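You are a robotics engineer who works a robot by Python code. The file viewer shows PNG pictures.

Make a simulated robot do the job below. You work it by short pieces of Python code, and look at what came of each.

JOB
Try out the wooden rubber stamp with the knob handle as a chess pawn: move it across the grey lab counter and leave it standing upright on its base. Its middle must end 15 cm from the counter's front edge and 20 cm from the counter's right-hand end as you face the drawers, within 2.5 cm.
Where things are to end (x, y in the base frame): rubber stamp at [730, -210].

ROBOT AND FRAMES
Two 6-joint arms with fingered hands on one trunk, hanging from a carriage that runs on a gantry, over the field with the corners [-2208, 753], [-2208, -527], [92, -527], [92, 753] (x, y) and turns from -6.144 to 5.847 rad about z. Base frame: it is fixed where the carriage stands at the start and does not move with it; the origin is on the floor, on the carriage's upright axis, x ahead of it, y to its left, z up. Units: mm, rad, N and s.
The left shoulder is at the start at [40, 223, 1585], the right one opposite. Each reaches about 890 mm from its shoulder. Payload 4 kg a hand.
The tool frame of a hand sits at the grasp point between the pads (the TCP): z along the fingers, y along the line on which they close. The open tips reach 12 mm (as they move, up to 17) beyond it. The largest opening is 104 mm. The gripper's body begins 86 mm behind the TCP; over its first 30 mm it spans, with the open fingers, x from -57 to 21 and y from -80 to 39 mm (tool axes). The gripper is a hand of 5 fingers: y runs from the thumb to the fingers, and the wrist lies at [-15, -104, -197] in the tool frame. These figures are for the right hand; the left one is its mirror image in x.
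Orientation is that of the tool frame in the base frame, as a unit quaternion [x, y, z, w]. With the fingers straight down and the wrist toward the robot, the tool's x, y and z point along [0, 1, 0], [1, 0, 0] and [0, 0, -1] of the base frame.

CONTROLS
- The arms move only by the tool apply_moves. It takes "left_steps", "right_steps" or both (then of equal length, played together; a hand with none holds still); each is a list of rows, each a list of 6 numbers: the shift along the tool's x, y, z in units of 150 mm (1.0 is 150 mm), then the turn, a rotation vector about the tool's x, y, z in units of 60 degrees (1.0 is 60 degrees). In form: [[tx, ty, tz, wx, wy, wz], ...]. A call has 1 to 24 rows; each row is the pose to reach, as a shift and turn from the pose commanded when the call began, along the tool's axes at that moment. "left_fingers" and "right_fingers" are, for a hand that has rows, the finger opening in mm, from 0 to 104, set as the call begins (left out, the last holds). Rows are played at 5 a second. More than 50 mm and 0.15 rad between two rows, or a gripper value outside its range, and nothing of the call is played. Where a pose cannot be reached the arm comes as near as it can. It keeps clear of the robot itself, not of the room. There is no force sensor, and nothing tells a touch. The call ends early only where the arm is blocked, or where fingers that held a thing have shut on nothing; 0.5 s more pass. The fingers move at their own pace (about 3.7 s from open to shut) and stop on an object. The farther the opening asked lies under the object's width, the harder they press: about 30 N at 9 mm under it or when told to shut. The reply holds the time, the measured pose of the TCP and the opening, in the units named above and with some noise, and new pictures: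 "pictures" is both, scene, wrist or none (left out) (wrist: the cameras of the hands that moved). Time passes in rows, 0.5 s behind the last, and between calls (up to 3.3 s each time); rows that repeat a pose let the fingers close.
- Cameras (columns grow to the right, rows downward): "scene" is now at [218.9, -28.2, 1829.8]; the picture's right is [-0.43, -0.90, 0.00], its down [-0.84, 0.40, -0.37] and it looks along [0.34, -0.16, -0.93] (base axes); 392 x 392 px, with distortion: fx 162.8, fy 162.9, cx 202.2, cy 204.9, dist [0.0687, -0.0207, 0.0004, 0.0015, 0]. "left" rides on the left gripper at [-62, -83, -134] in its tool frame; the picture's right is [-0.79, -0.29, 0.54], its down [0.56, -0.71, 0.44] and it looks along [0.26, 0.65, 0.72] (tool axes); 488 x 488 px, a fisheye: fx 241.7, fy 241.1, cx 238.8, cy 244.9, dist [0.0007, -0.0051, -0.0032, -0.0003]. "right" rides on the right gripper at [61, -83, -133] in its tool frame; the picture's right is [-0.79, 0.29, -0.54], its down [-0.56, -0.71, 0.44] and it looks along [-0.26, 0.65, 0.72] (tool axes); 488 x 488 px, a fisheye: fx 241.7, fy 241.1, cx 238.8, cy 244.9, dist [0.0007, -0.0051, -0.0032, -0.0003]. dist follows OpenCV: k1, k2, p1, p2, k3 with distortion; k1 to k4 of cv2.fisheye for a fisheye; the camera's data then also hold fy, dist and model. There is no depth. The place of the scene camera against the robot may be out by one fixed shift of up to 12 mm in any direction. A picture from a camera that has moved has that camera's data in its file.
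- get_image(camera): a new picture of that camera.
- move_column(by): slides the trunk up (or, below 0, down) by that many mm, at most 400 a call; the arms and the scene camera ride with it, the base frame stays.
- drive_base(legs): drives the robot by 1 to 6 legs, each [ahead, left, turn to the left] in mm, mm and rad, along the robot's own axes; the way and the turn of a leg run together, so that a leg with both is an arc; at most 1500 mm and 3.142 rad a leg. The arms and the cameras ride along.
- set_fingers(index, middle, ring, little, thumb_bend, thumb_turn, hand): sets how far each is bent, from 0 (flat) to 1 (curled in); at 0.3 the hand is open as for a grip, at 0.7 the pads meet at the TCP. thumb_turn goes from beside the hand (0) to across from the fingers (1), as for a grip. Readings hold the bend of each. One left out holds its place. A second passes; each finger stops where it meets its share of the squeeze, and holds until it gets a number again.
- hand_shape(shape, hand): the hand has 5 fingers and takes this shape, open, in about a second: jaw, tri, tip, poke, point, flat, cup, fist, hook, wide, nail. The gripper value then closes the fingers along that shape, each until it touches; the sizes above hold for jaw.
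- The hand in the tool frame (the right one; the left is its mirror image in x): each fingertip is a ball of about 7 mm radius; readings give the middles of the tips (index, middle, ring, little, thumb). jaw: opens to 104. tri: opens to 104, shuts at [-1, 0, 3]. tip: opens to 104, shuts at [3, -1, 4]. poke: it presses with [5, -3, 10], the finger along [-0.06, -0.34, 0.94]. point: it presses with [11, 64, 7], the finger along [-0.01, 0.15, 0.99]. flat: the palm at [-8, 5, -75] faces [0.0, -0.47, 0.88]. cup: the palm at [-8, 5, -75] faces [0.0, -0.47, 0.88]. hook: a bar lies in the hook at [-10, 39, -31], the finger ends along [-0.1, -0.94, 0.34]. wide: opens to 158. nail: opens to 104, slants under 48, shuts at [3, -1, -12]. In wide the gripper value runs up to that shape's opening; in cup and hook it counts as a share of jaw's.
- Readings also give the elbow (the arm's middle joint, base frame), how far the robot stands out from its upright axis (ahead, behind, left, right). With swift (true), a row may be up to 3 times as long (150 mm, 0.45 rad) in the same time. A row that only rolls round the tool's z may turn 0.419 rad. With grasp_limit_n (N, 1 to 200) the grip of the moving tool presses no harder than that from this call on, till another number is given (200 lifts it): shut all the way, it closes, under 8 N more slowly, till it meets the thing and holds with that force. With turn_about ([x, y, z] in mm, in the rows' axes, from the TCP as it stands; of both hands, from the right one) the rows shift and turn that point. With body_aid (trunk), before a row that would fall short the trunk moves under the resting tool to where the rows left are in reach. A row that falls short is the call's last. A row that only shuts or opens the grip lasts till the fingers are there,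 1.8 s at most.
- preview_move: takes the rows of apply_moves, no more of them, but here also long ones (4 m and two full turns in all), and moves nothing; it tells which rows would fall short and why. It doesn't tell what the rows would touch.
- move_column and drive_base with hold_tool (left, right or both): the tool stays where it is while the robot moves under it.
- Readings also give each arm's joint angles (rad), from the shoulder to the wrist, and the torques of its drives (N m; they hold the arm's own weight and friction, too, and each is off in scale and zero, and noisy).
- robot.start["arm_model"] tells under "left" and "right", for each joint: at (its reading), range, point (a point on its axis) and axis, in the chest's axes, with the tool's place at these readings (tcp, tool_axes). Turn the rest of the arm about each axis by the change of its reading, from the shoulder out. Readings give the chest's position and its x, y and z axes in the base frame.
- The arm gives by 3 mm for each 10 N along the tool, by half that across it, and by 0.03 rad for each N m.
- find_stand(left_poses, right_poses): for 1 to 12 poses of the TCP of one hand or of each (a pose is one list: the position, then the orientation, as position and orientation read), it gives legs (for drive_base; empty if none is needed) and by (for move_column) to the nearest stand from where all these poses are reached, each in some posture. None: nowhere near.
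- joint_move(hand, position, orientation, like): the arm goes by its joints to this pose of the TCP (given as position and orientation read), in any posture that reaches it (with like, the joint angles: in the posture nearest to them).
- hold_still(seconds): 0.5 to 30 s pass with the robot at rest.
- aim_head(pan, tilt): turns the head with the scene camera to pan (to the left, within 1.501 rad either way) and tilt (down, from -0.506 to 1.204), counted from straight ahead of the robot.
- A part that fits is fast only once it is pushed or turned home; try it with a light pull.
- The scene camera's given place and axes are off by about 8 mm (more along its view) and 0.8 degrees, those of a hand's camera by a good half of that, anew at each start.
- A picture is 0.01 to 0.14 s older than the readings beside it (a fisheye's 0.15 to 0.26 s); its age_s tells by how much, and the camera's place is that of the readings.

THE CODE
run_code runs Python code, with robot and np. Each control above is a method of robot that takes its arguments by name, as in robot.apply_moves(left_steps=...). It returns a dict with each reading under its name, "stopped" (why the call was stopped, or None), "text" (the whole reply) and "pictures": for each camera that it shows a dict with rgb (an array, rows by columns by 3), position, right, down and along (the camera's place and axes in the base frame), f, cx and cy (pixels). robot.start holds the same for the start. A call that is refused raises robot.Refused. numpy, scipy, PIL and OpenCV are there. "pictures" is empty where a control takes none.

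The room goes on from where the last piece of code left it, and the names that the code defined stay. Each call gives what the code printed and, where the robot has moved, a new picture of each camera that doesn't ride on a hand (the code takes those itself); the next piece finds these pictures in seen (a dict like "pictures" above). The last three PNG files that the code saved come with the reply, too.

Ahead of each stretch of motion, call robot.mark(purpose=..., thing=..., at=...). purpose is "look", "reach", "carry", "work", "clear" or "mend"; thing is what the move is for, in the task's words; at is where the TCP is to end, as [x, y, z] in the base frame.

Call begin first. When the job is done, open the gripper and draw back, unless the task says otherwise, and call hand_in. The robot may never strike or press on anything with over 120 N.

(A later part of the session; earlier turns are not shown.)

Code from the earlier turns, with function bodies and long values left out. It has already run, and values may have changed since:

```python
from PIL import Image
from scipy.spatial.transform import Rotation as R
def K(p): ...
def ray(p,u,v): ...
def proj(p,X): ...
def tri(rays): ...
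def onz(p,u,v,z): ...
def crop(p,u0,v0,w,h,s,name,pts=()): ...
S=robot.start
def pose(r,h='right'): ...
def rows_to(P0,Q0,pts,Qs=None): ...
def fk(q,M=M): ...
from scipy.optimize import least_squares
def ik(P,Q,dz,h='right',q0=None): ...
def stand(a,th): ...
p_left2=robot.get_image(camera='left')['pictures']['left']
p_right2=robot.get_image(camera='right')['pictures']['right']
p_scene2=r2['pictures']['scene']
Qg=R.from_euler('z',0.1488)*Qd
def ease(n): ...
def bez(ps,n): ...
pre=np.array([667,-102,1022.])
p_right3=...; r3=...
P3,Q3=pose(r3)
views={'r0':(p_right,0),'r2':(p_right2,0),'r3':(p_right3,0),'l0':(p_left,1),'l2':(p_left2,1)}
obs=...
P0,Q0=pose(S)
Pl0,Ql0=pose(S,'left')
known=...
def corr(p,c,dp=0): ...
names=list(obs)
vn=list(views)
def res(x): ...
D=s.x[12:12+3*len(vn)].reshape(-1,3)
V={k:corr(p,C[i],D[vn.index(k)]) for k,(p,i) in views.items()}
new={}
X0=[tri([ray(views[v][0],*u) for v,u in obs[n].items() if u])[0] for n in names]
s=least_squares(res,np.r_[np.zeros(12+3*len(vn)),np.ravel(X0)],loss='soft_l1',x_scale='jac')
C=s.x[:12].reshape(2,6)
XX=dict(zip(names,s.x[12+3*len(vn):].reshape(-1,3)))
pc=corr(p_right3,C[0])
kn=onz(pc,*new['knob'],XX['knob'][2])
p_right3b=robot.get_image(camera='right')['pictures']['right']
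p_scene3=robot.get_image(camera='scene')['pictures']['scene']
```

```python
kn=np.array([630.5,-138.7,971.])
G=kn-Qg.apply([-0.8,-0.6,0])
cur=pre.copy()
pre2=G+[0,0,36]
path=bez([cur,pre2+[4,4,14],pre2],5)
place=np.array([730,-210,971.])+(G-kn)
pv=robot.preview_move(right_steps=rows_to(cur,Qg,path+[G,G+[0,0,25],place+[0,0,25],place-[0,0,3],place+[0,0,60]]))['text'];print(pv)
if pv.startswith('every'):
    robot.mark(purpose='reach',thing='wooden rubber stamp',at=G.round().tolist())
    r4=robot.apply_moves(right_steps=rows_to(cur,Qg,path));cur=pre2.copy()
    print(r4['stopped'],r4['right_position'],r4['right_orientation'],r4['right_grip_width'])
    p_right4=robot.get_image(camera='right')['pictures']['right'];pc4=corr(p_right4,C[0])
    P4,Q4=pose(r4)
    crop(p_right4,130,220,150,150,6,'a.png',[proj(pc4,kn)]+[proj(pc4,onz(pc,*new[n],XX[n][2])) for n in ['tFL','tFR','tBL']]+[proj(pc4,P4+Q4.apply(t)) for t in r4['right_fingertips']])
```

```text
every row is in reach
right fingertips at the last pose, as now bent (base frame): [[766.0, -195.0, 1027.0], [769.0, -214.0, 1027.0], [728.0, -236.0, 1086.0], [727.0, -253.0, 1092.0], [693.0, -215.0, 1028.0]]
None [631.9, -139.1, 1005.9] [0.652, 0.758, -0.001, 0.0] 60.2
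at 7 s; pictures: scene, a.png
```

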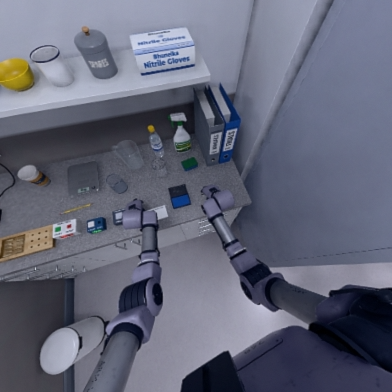

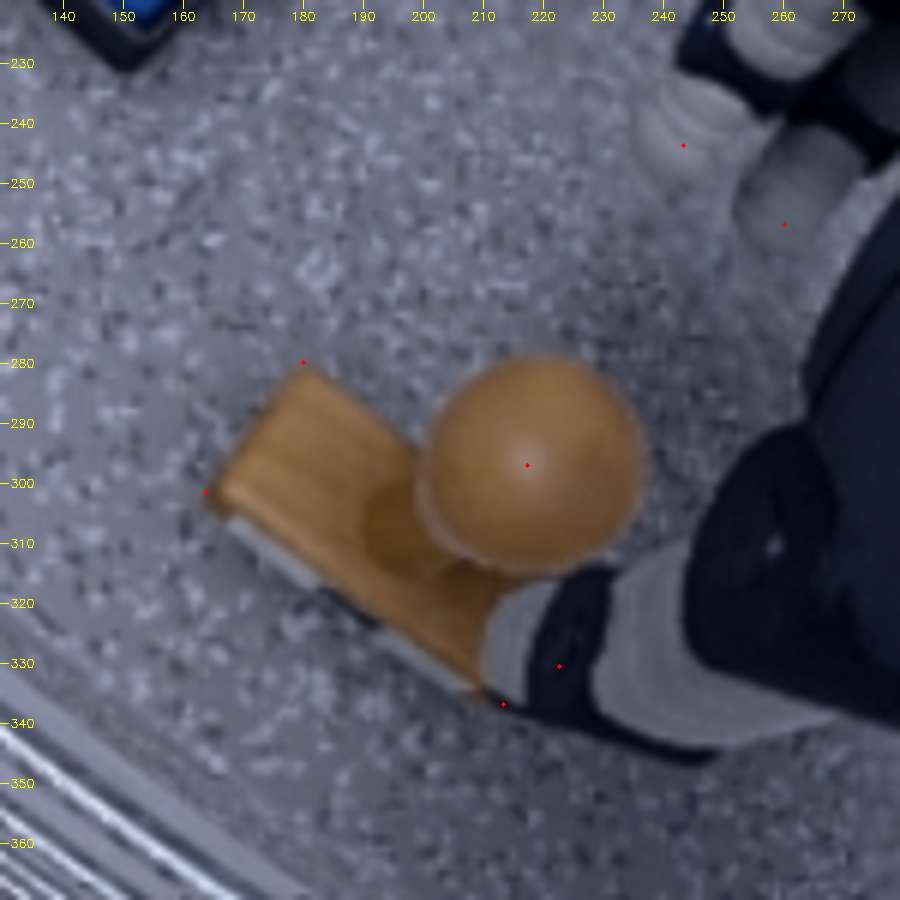

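```python
print(tri([ray(pc,222.5,357),ray(pc4,218.3,297)]))
G=np.array([630.8,-138,971.])
robot.mark(purpose='reach',thing='wooden rubber stamp',at=G.round().tolist())
r5=robot.apply_moves(right_steps=rows_to(cur,Qg,bez([cur,G],4)),right_fingers=50);cur=G.copy()
p5=robot.get_image(camera='right')['pictures']['right'];pc5=corr(p5,C[0])
u=proj(pc5,kn);a=p5['rgb'].astype(int)
m=(a[...,0]-a[...,2]>20)
frac=m[int(u[1])-14:int(u[1])+10,int(u[0])-12:int(u[0])+14].mean();print(r5['stopped'],r5['right_position'],frac)
crop(p5,140,200,150,150,6,'a.png',[u])
if frac>.9 and not r5['stopped']:
    r6=robot.apply_moves(right_steps=[[0]*6],right_fingers=0,grasp_limit_n=10)
    print(r6['text'])
    p6=robot.get_image(camera='right')['pictures']['right'];pc6=corr(p6,C[0])
    crop(p6,140,200,150,150,6,'b.png',[proj(pc6,kn)])
```

```text
(array([ 630.58271674, -138.82600352,  971.06501978]), [0.5, 0.5])
None [630.5, -138.1, 970.8] 1.0
t: 9.7
left_position: [671.3, 210.1, 981.3]
left_orientation: [0.653, 0.757, 0.0, 0.0]
left_grip_width: 103.6
left_shape: jaw
left_bend: [0.3, 0.3, 0.3, 0.3, 0.3, 0.98]
left_fingertips: [[-10.8, 57.7, 2.5], [9.8, 59.1, 3.7], [30.5, 58.7, 0.0], [55.0, 55.1, -17.9], [-0.4, -59.5, 1.8]]
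left_joint angles: [0.476, -0.257, 0.0, 0.703, -0.475, -0.581, 0.361]
left_joint torques: [17.74, -5.67, 0.93, 5.55, -0.89, 1.1, 0.01]
left_elbow: [279.8, 169.8, 1300.0]
right_position: [630.8, -138.6, 969.9]
right_orientation: [0.652, 0.758, -0.001, 0.0]
right_grip_width: 24.3
right_shape: tri
right_bend: [0.63, 0.62, 0.99, 0.99, 0.59, 1.0]
right_fingertips: [[6.9, 17.4, 4.1], [-9.9, 17.1, 2.9], [-25.9, -6.0, -61.8], [-41.7, -9.3, -66.0], [-0.5, -21.8, 3.4]]
right_joint angles: [0.131, -0.099, 0.0, 1.264, -0.127, -0.752, 0.044]
right_joint torques: [11.41, 0.9, 1.07, 6.72, -0.87, 0.67, 0.0]
right_elbow: [224.8, -164.1, 1246.0]
right joints allow a turn about the tool's z of: [0.524, -1.571]
trunk travel left (down, up): [-758.0, 42.0]
robot x, y, heading: [84.9, 3.3, 0.146]
stands out: [688.0, 94.0, 291.0, 286.0]
chest position: [82.7, 6.1, 1584.9]
chest axes: [[0.9889, 0.1486, 0.0], [-0.1486, 0.9889, 0.0], [0.0, 0.0, 1.0]]
head pan, tilt: [-0.447, 1.187]
at 10 s; pictures: scene, a.png, b.png
```

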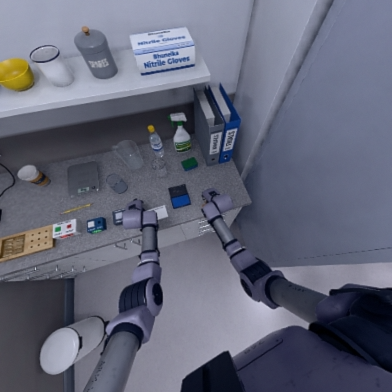

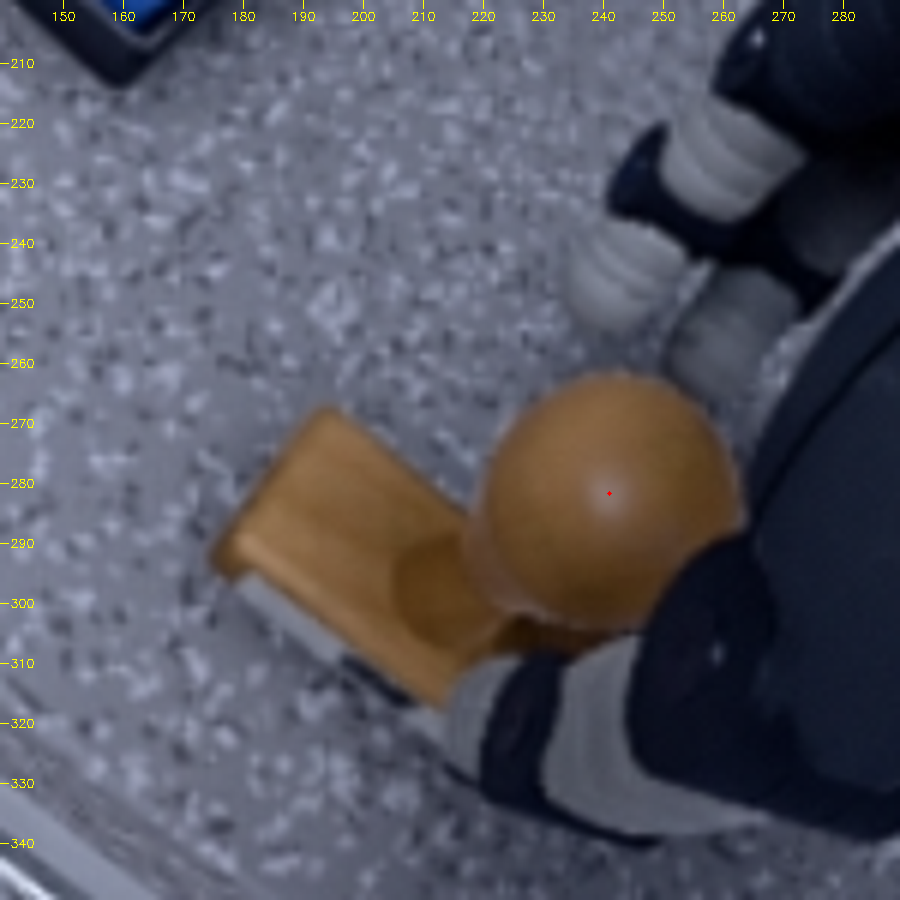

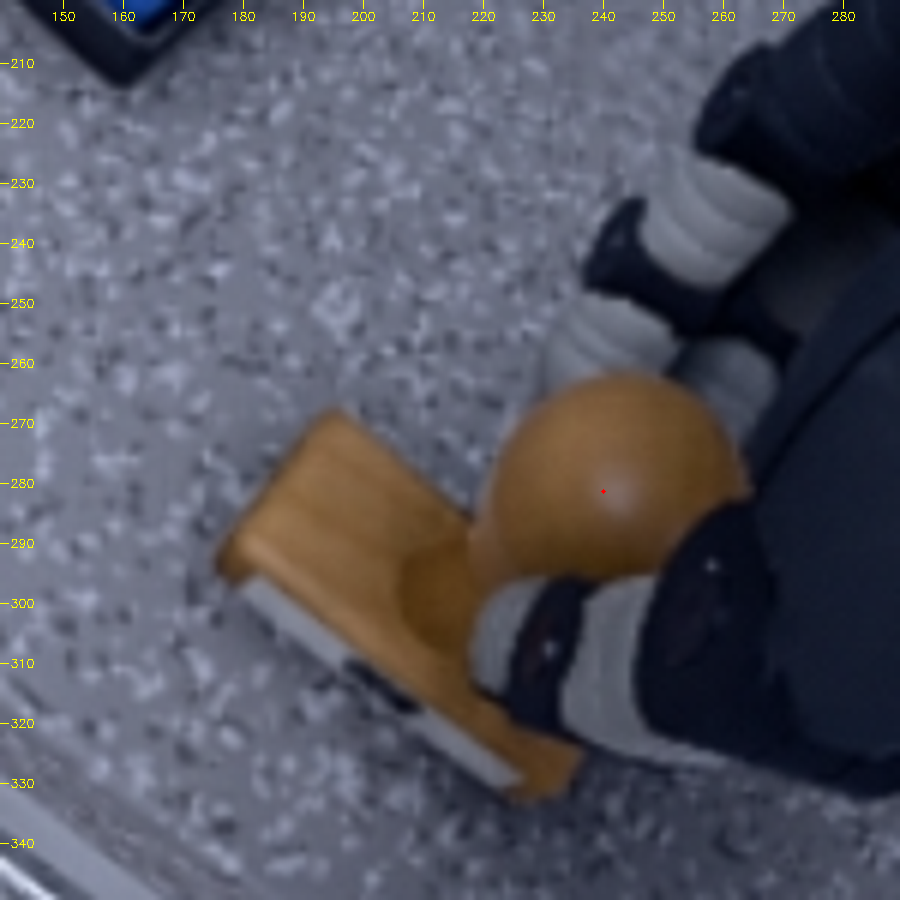

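```python
place=np.array([730.3,-208.8,971.])
robot.mark(purpose='carry',thing='wooden rubber stamp',at=place.round().tolist())
over=place+[0,0,14]
path=bez([cur,cur+[0,0,45],place+[0,0,50],over],10)
r7=robot.apply_moves(right_steps=rows_to(cur,Qg,path));cur=over.copy()
print(r7['stopped'],r7['right_position'],r7['right_orientation'],r7['right_grip_width'],r7['right_fingertips'],r7['right_joint torques'])
p7=robot.get_image(camera='right')['pictures']['right'];pc7=corr(p7,C[0])
crop(p7,140,200,150,150,6,'b.png')
Image.fromarray(p7['rgb']).resize((976,976),Image.LANCZOS).save('r.png')
```

```text
None [732.6, -209.1, 985.5] [0.652, 0.758, -0.001, 0.0] 23.3 [[6.9, 17.4, 4.1], [-9.9, 17.1, 2.9], [-27.1, -4.2, -65.8], [-42.6, -7.6, -69.8], [-0.5, -21.8, 3.4]] [15.69, 3.63, 0.98, 6.52, -0.86, 0.63, 0.09]
at 12 s; pictures: scene, b.png, r.png
```

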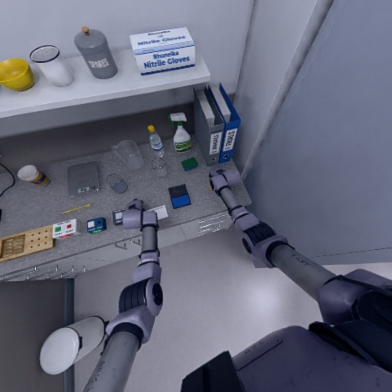

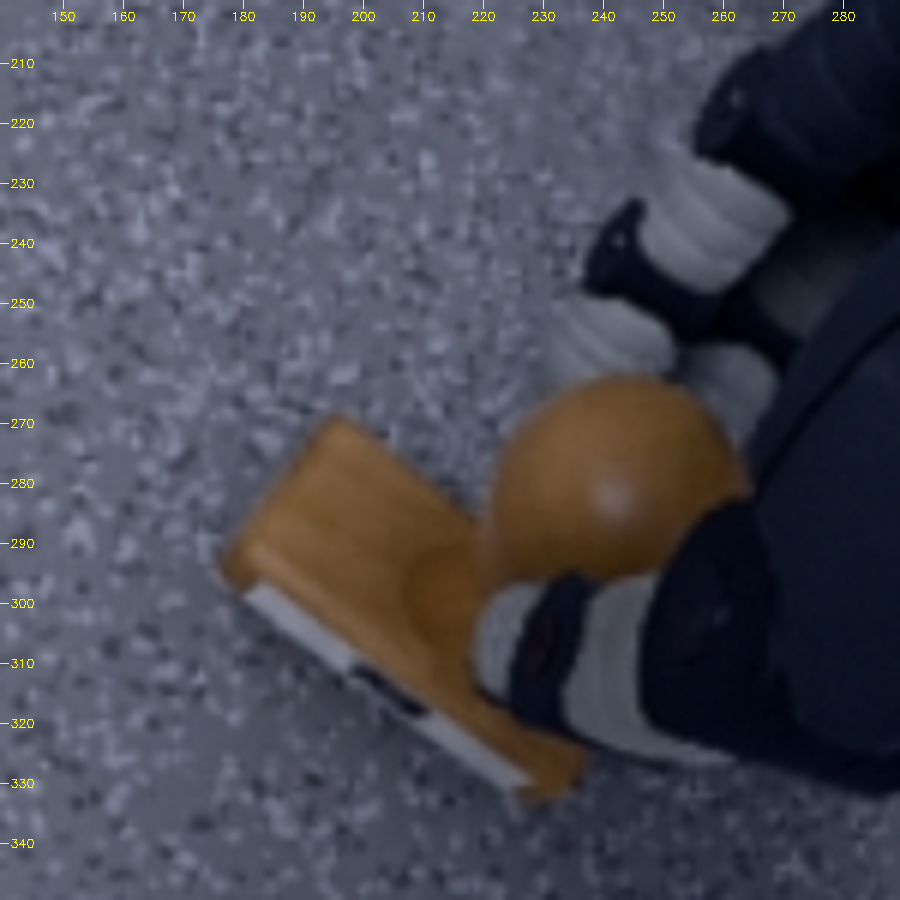

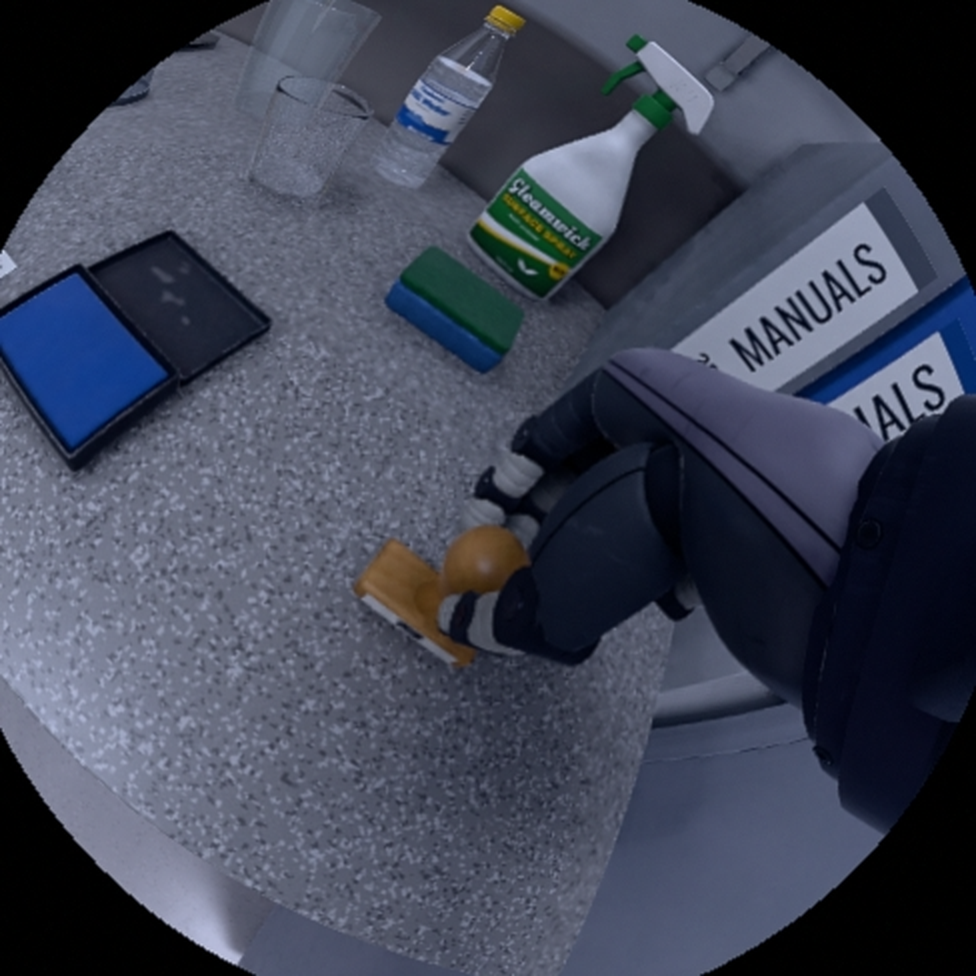

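```python
down=np.array([729.5,-208.8,969.])
robot.mark(purpose='carry',thing='wooden rubber stamp',at=down.round().tolist())
r8=robot.apply_moves(right_steps=rows_to(cur,Qg,[cur+(down-cur)*s for s in (.35,.68,.9,1)]));cur=down.copy()
print(r8['stopped'],r8['right_position'],r8['right_orientation'],r8['right_grip_width'],r8['right_fingertips'],r8['right_joint torques'])
p8=robot.get_image(camera='right')['pictures']['right'];pc8=corr(p8,C[0])
crop(p8,140,200,150,150,6,'b.png')
end=np.array([655,-240,1080.])
back=[cur,cur,cur]+bez([cur,cur+[0,0,70],cur+[0,0,105],end],9)
print(robot.preview_move(right_steps=rows_to(cur,Qg,back))['text']);print(np.round(back))
```

```text
None [731.7, -210.1, 969.6] [0.653, 0.758, 0.0, 0.001] 23.2 [[6.5, 15.7, 3.0], [-9.9, 17.1, 2.9], [-27.1, -4.2, -65.8], [-42.6, -7.6, -69.8], [-0.5, -21.8, 3.4]] [14.89, 3.57, 0.39, 5.74, -0.62, 0.47, 0.0]
every row is in reach
right fingertips at the last pose, as now bent (base frame): [[670.0, -231.0, 1076.0], [674.0, -248.0, 1077.0], [656.0, -268.0, 1146.0], [655.0, -284.0, 1150.0], [634.0, -244.0, 1077.0]]
[[ 730. -209.  969.]
 [ 730. -209.  969.]
 [ 730. -209.  969.]
 [ 729. -209.  976.]
 [ 729. -209.  994.]
 [ 728. -209. 1016.]
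 [ 724. -211. 1039.]
 [ 715. -215. 1057.]
 [ 699. -221. 1069.]
 [ 680. -230. 1076.]
 [ 662. -237. 1079.]
 [ 655. -240. 1080.]]
at 13 s; pictures: scene, b.png
```

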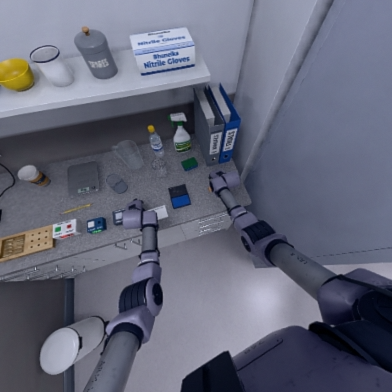

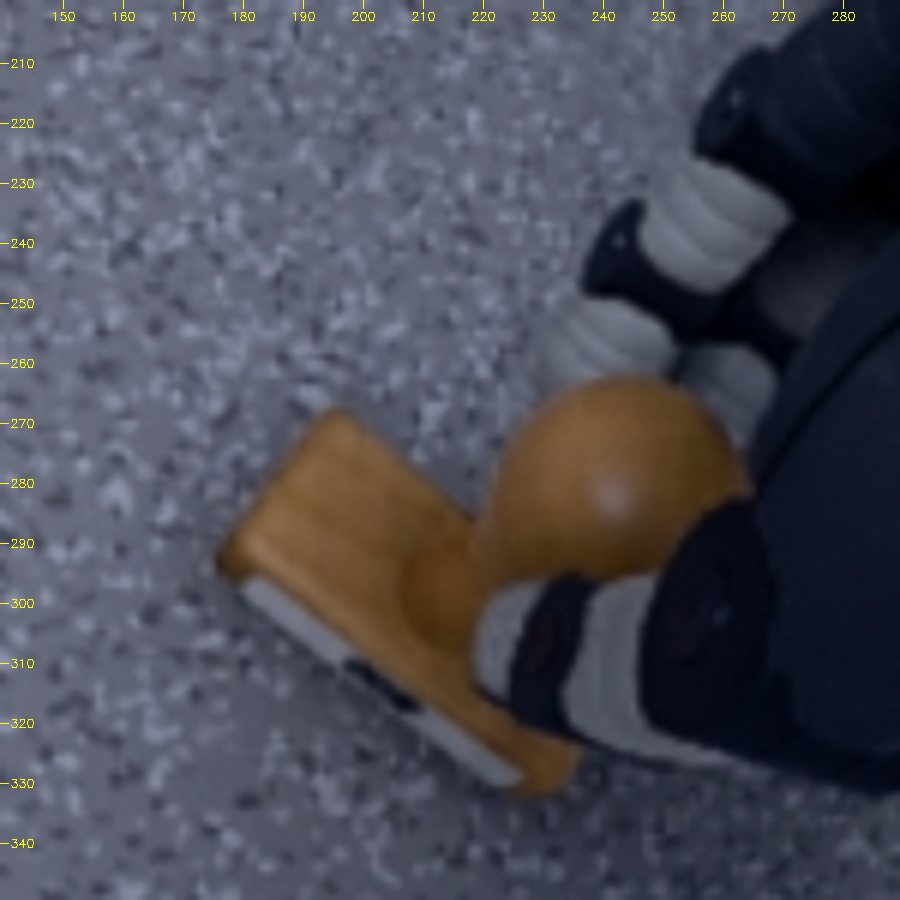

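```python
end=np.array([625,-265,1085.])
robot.mark(purpose='clear',thing='wooden rubber stamp',at=end.tolist())
r9=robot.apply_moves(right_steps=[[0]*6],right_fingers=56)
print(r9['stopped'],r9['t'],r9['right_grip_width'],r9['right_fingertips'])
if r9['right_grip_width']>45:
    r10=robot.apply_moves(right_steps=rows_to(cur,Qg,bez([cur,cur+[0,0,70],cur+[0,0,110],end],10)),right_fingers=104);cur=end.copy()
    print(r10['text'])
p10=robot.get_image(camera='right')['pictures']['right'];pc10=corr(p10,C[0])
ps=robot.get_image(camera='scene')['pictures']['scene']
u=proj(pc10,[730,-210,971]);print(u)
crop(p10,int(u[0])-45,int(u[1])-35,90,90,10,'a.png',[u])
Image.fromarray(p10['rgb']).resize((976,976),Image.LANCZOS).save('r.png')
Image.fromarray(ps['rgb']).resize((1176,1176),Image.LANCZOS).save('s0.png')
```

```text
None 14.8 54.8 [[8.8, 35.0, 4.3], [-10.7, 35.1, 3.9], [-25.6, -7.3, -56.0], [-41.8, -9.3, -62.3], [-0.6, -35.9, 3.3]]
t: 17.3
left_position: [671.3, 210.2, 981.3]
left_orientation: [0.653, 0.757, 0.0, 0.0]
left_grip_width: 103.6
left_shape: jaw
left_bend: [0.3, 0.3, 0.3, 0.3, 0.3, 0.98]
left_fingertips: [[-10.8, 57.7, 2.5], [9.8, 59.1, 3.7], [30.5, 58.7, 0.0], [55.0, 55.1, -17.9], [-0.4, -59.5, 1.8]]
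left_joint angles: [0.478, -0.257, 0.0, 0.703, -0.473, -0.581, 0.361]
left_joint torques: [16.97, -5.82, 0.44, 5.7, -0.88, 1.1, 0.05]
left_elbow: [279.8, 169.8, 1300.0]
right_position: [625.3, -266.8, 1084.4]
right_orientation: [0.653, 0.758, -0.001, 0.001]
right_grip_width: 98.6
right_shape: tri
right_bend: [0.31, 0.3, 0.95, 0.96, 0.33, 0.98]
right_fingertips: [[10.6, 57.3, 3.9], [-9.5, 58.5, 3.8], [-25.6, -7.3, -56.0], [-41.8, -9.3, -62.3], [0.5, -59.1, 1.9]]
right_joint angles: [0.03, 0.248, 0.0, 1.73, 0.223, -1.108, 0.044]
right_joint torques: [10.62, 6.49, 1.0, 6.74, -0.76, 0.59, 0.0]
right_elbow: [208.3, -287.3, 1254.0]
right joints allow a turn about the tool's z of: [2.967, -2.793]
trunk travel left (down, up): [-758.0, 42.0]
robot x, y, heading: [84.9, 3.3, 0.146]
stands out: [688.0, 94.0, 291.0, 412.0]
chest position: [82.7, 6.1, 1585.0]
chest axes: [[0.9889, 0.1486, -0.0001], [-0.1486, 0.9889, 0.0001], [0.0001, -0.0001, 1.0]]
head pan, tilt: [-0.447, 1.187]
[194.17100827 224.73500542]
at 17 s; pictures: scene, a.png, r.png, s0.png
```

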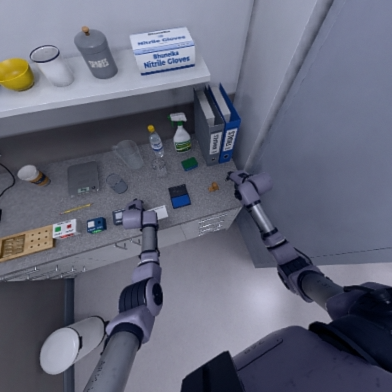

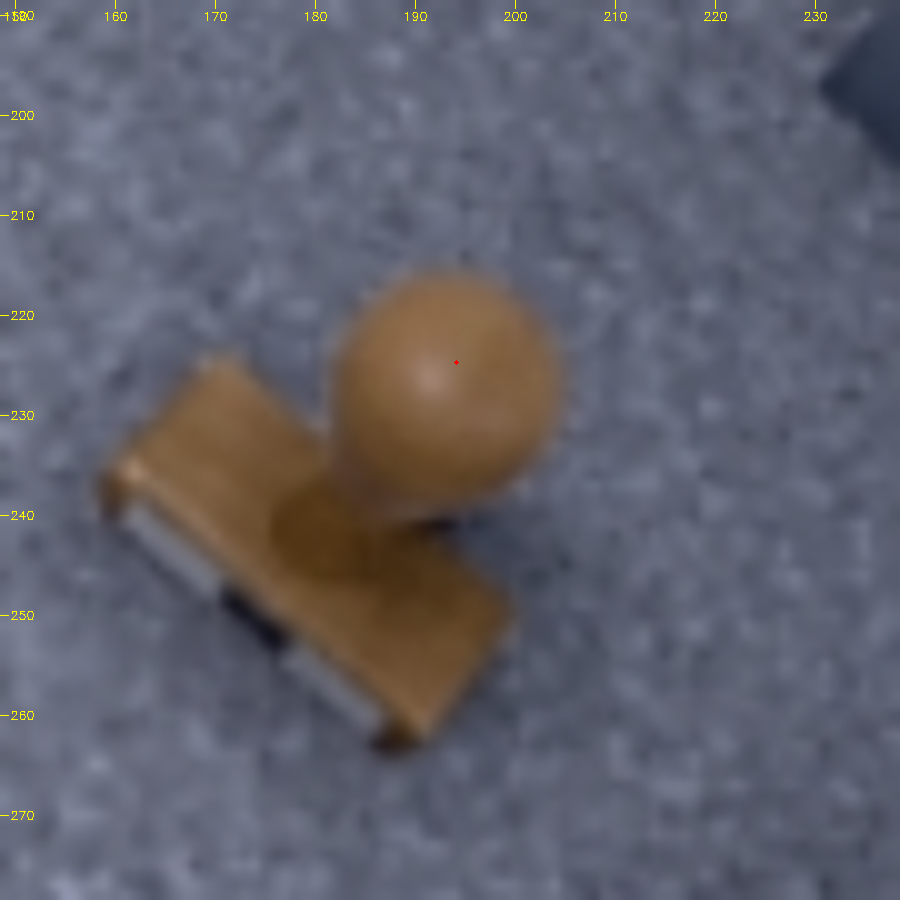

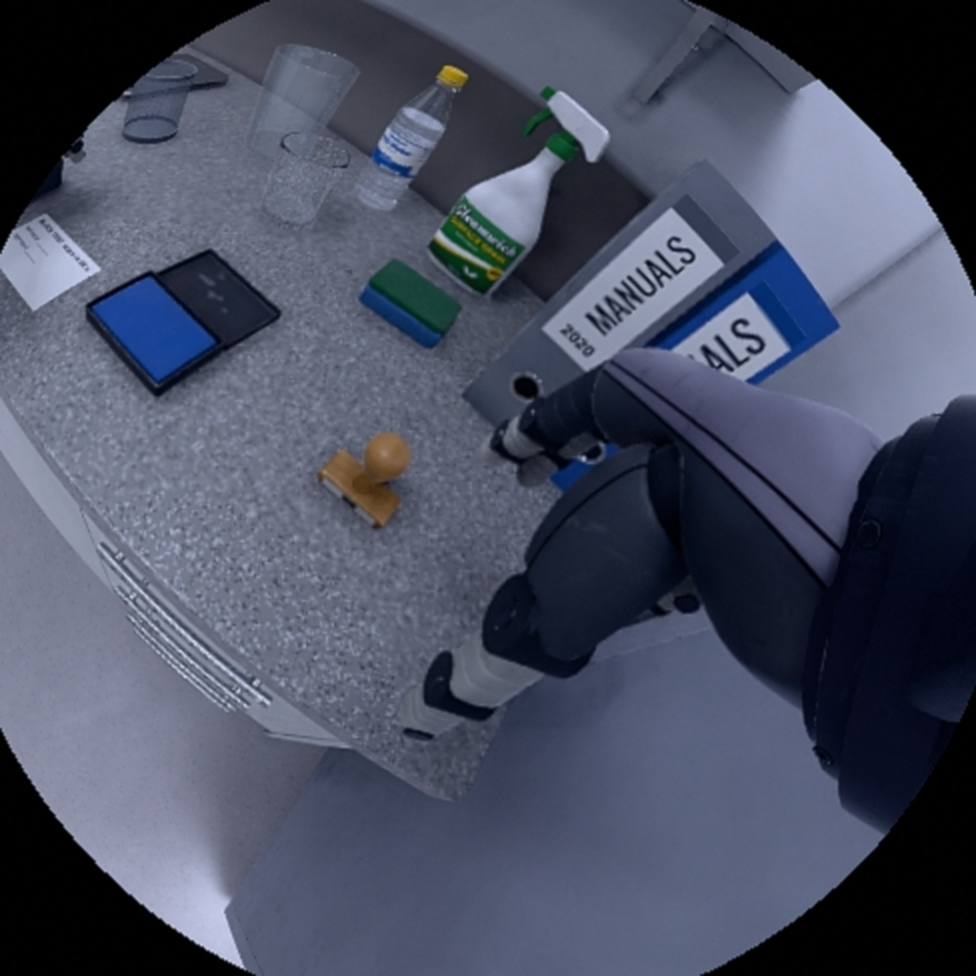

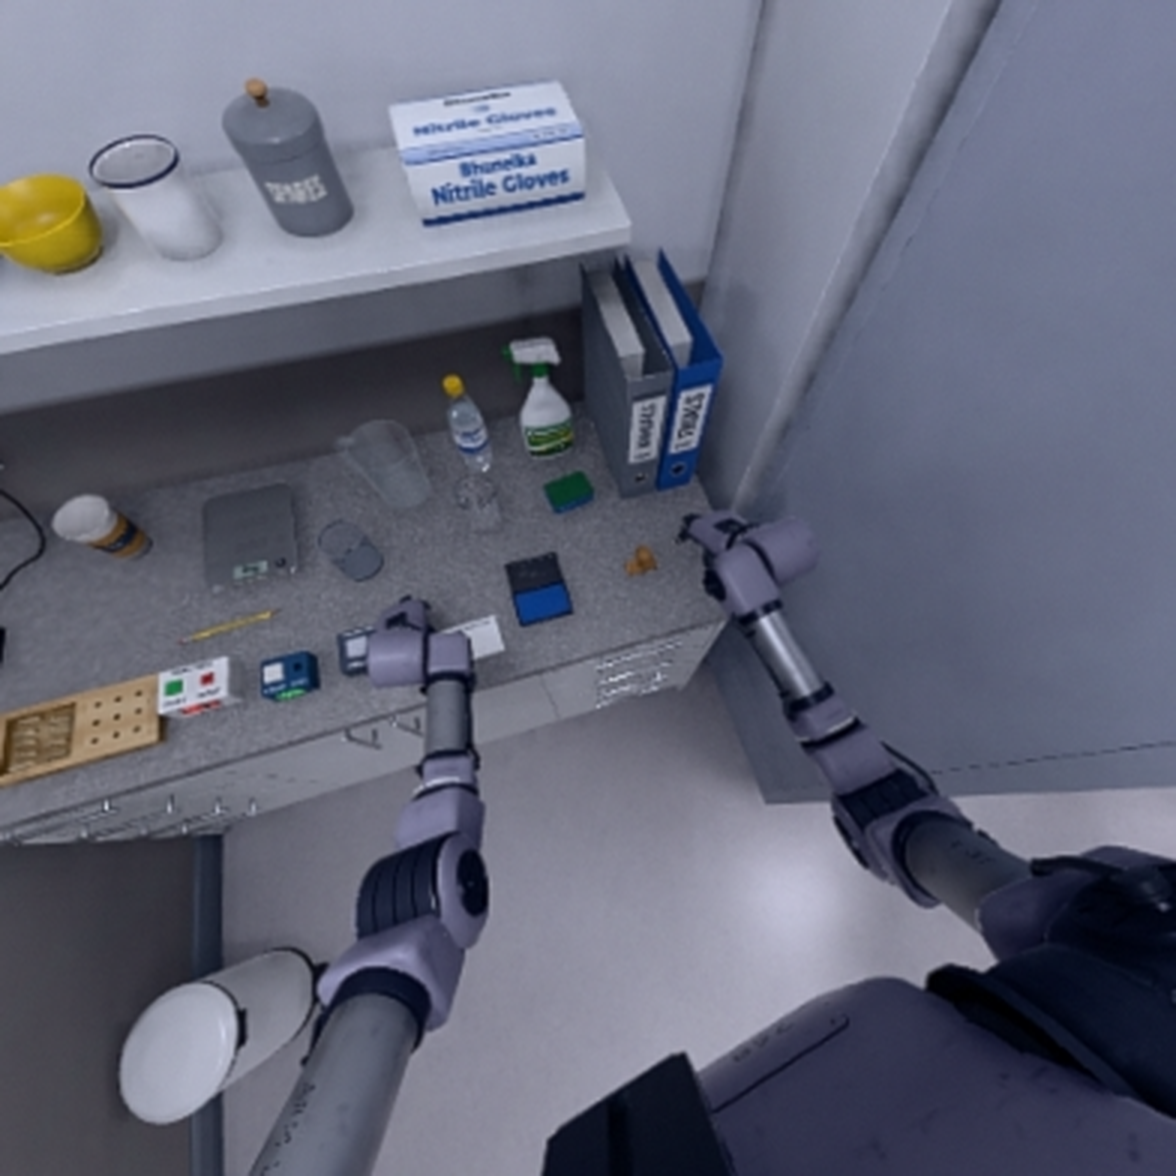

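```python
k=onz(pc10,193.3,227.3,971);b=np.mean([onz(pc10,*q,924.4) for q in [(159,235),(170.5,223.5),(200.5,249.5),(190.5,262.5)]],0)
c=onz(pc10,229.5,400,908.5)
print(k.round(1),b.round(1),c.round(1),(b-c).round(1))
```

```text
[ 725.7 -211.5  971. ] [ 725.2 -210.9  924.4] [ 579.  -402.6  908.5] [146.2 191.8  15.9]
at 17 s; pictures: none, as the robot has not moved
```

Request:
hand_in()

```text
Handed in.
```

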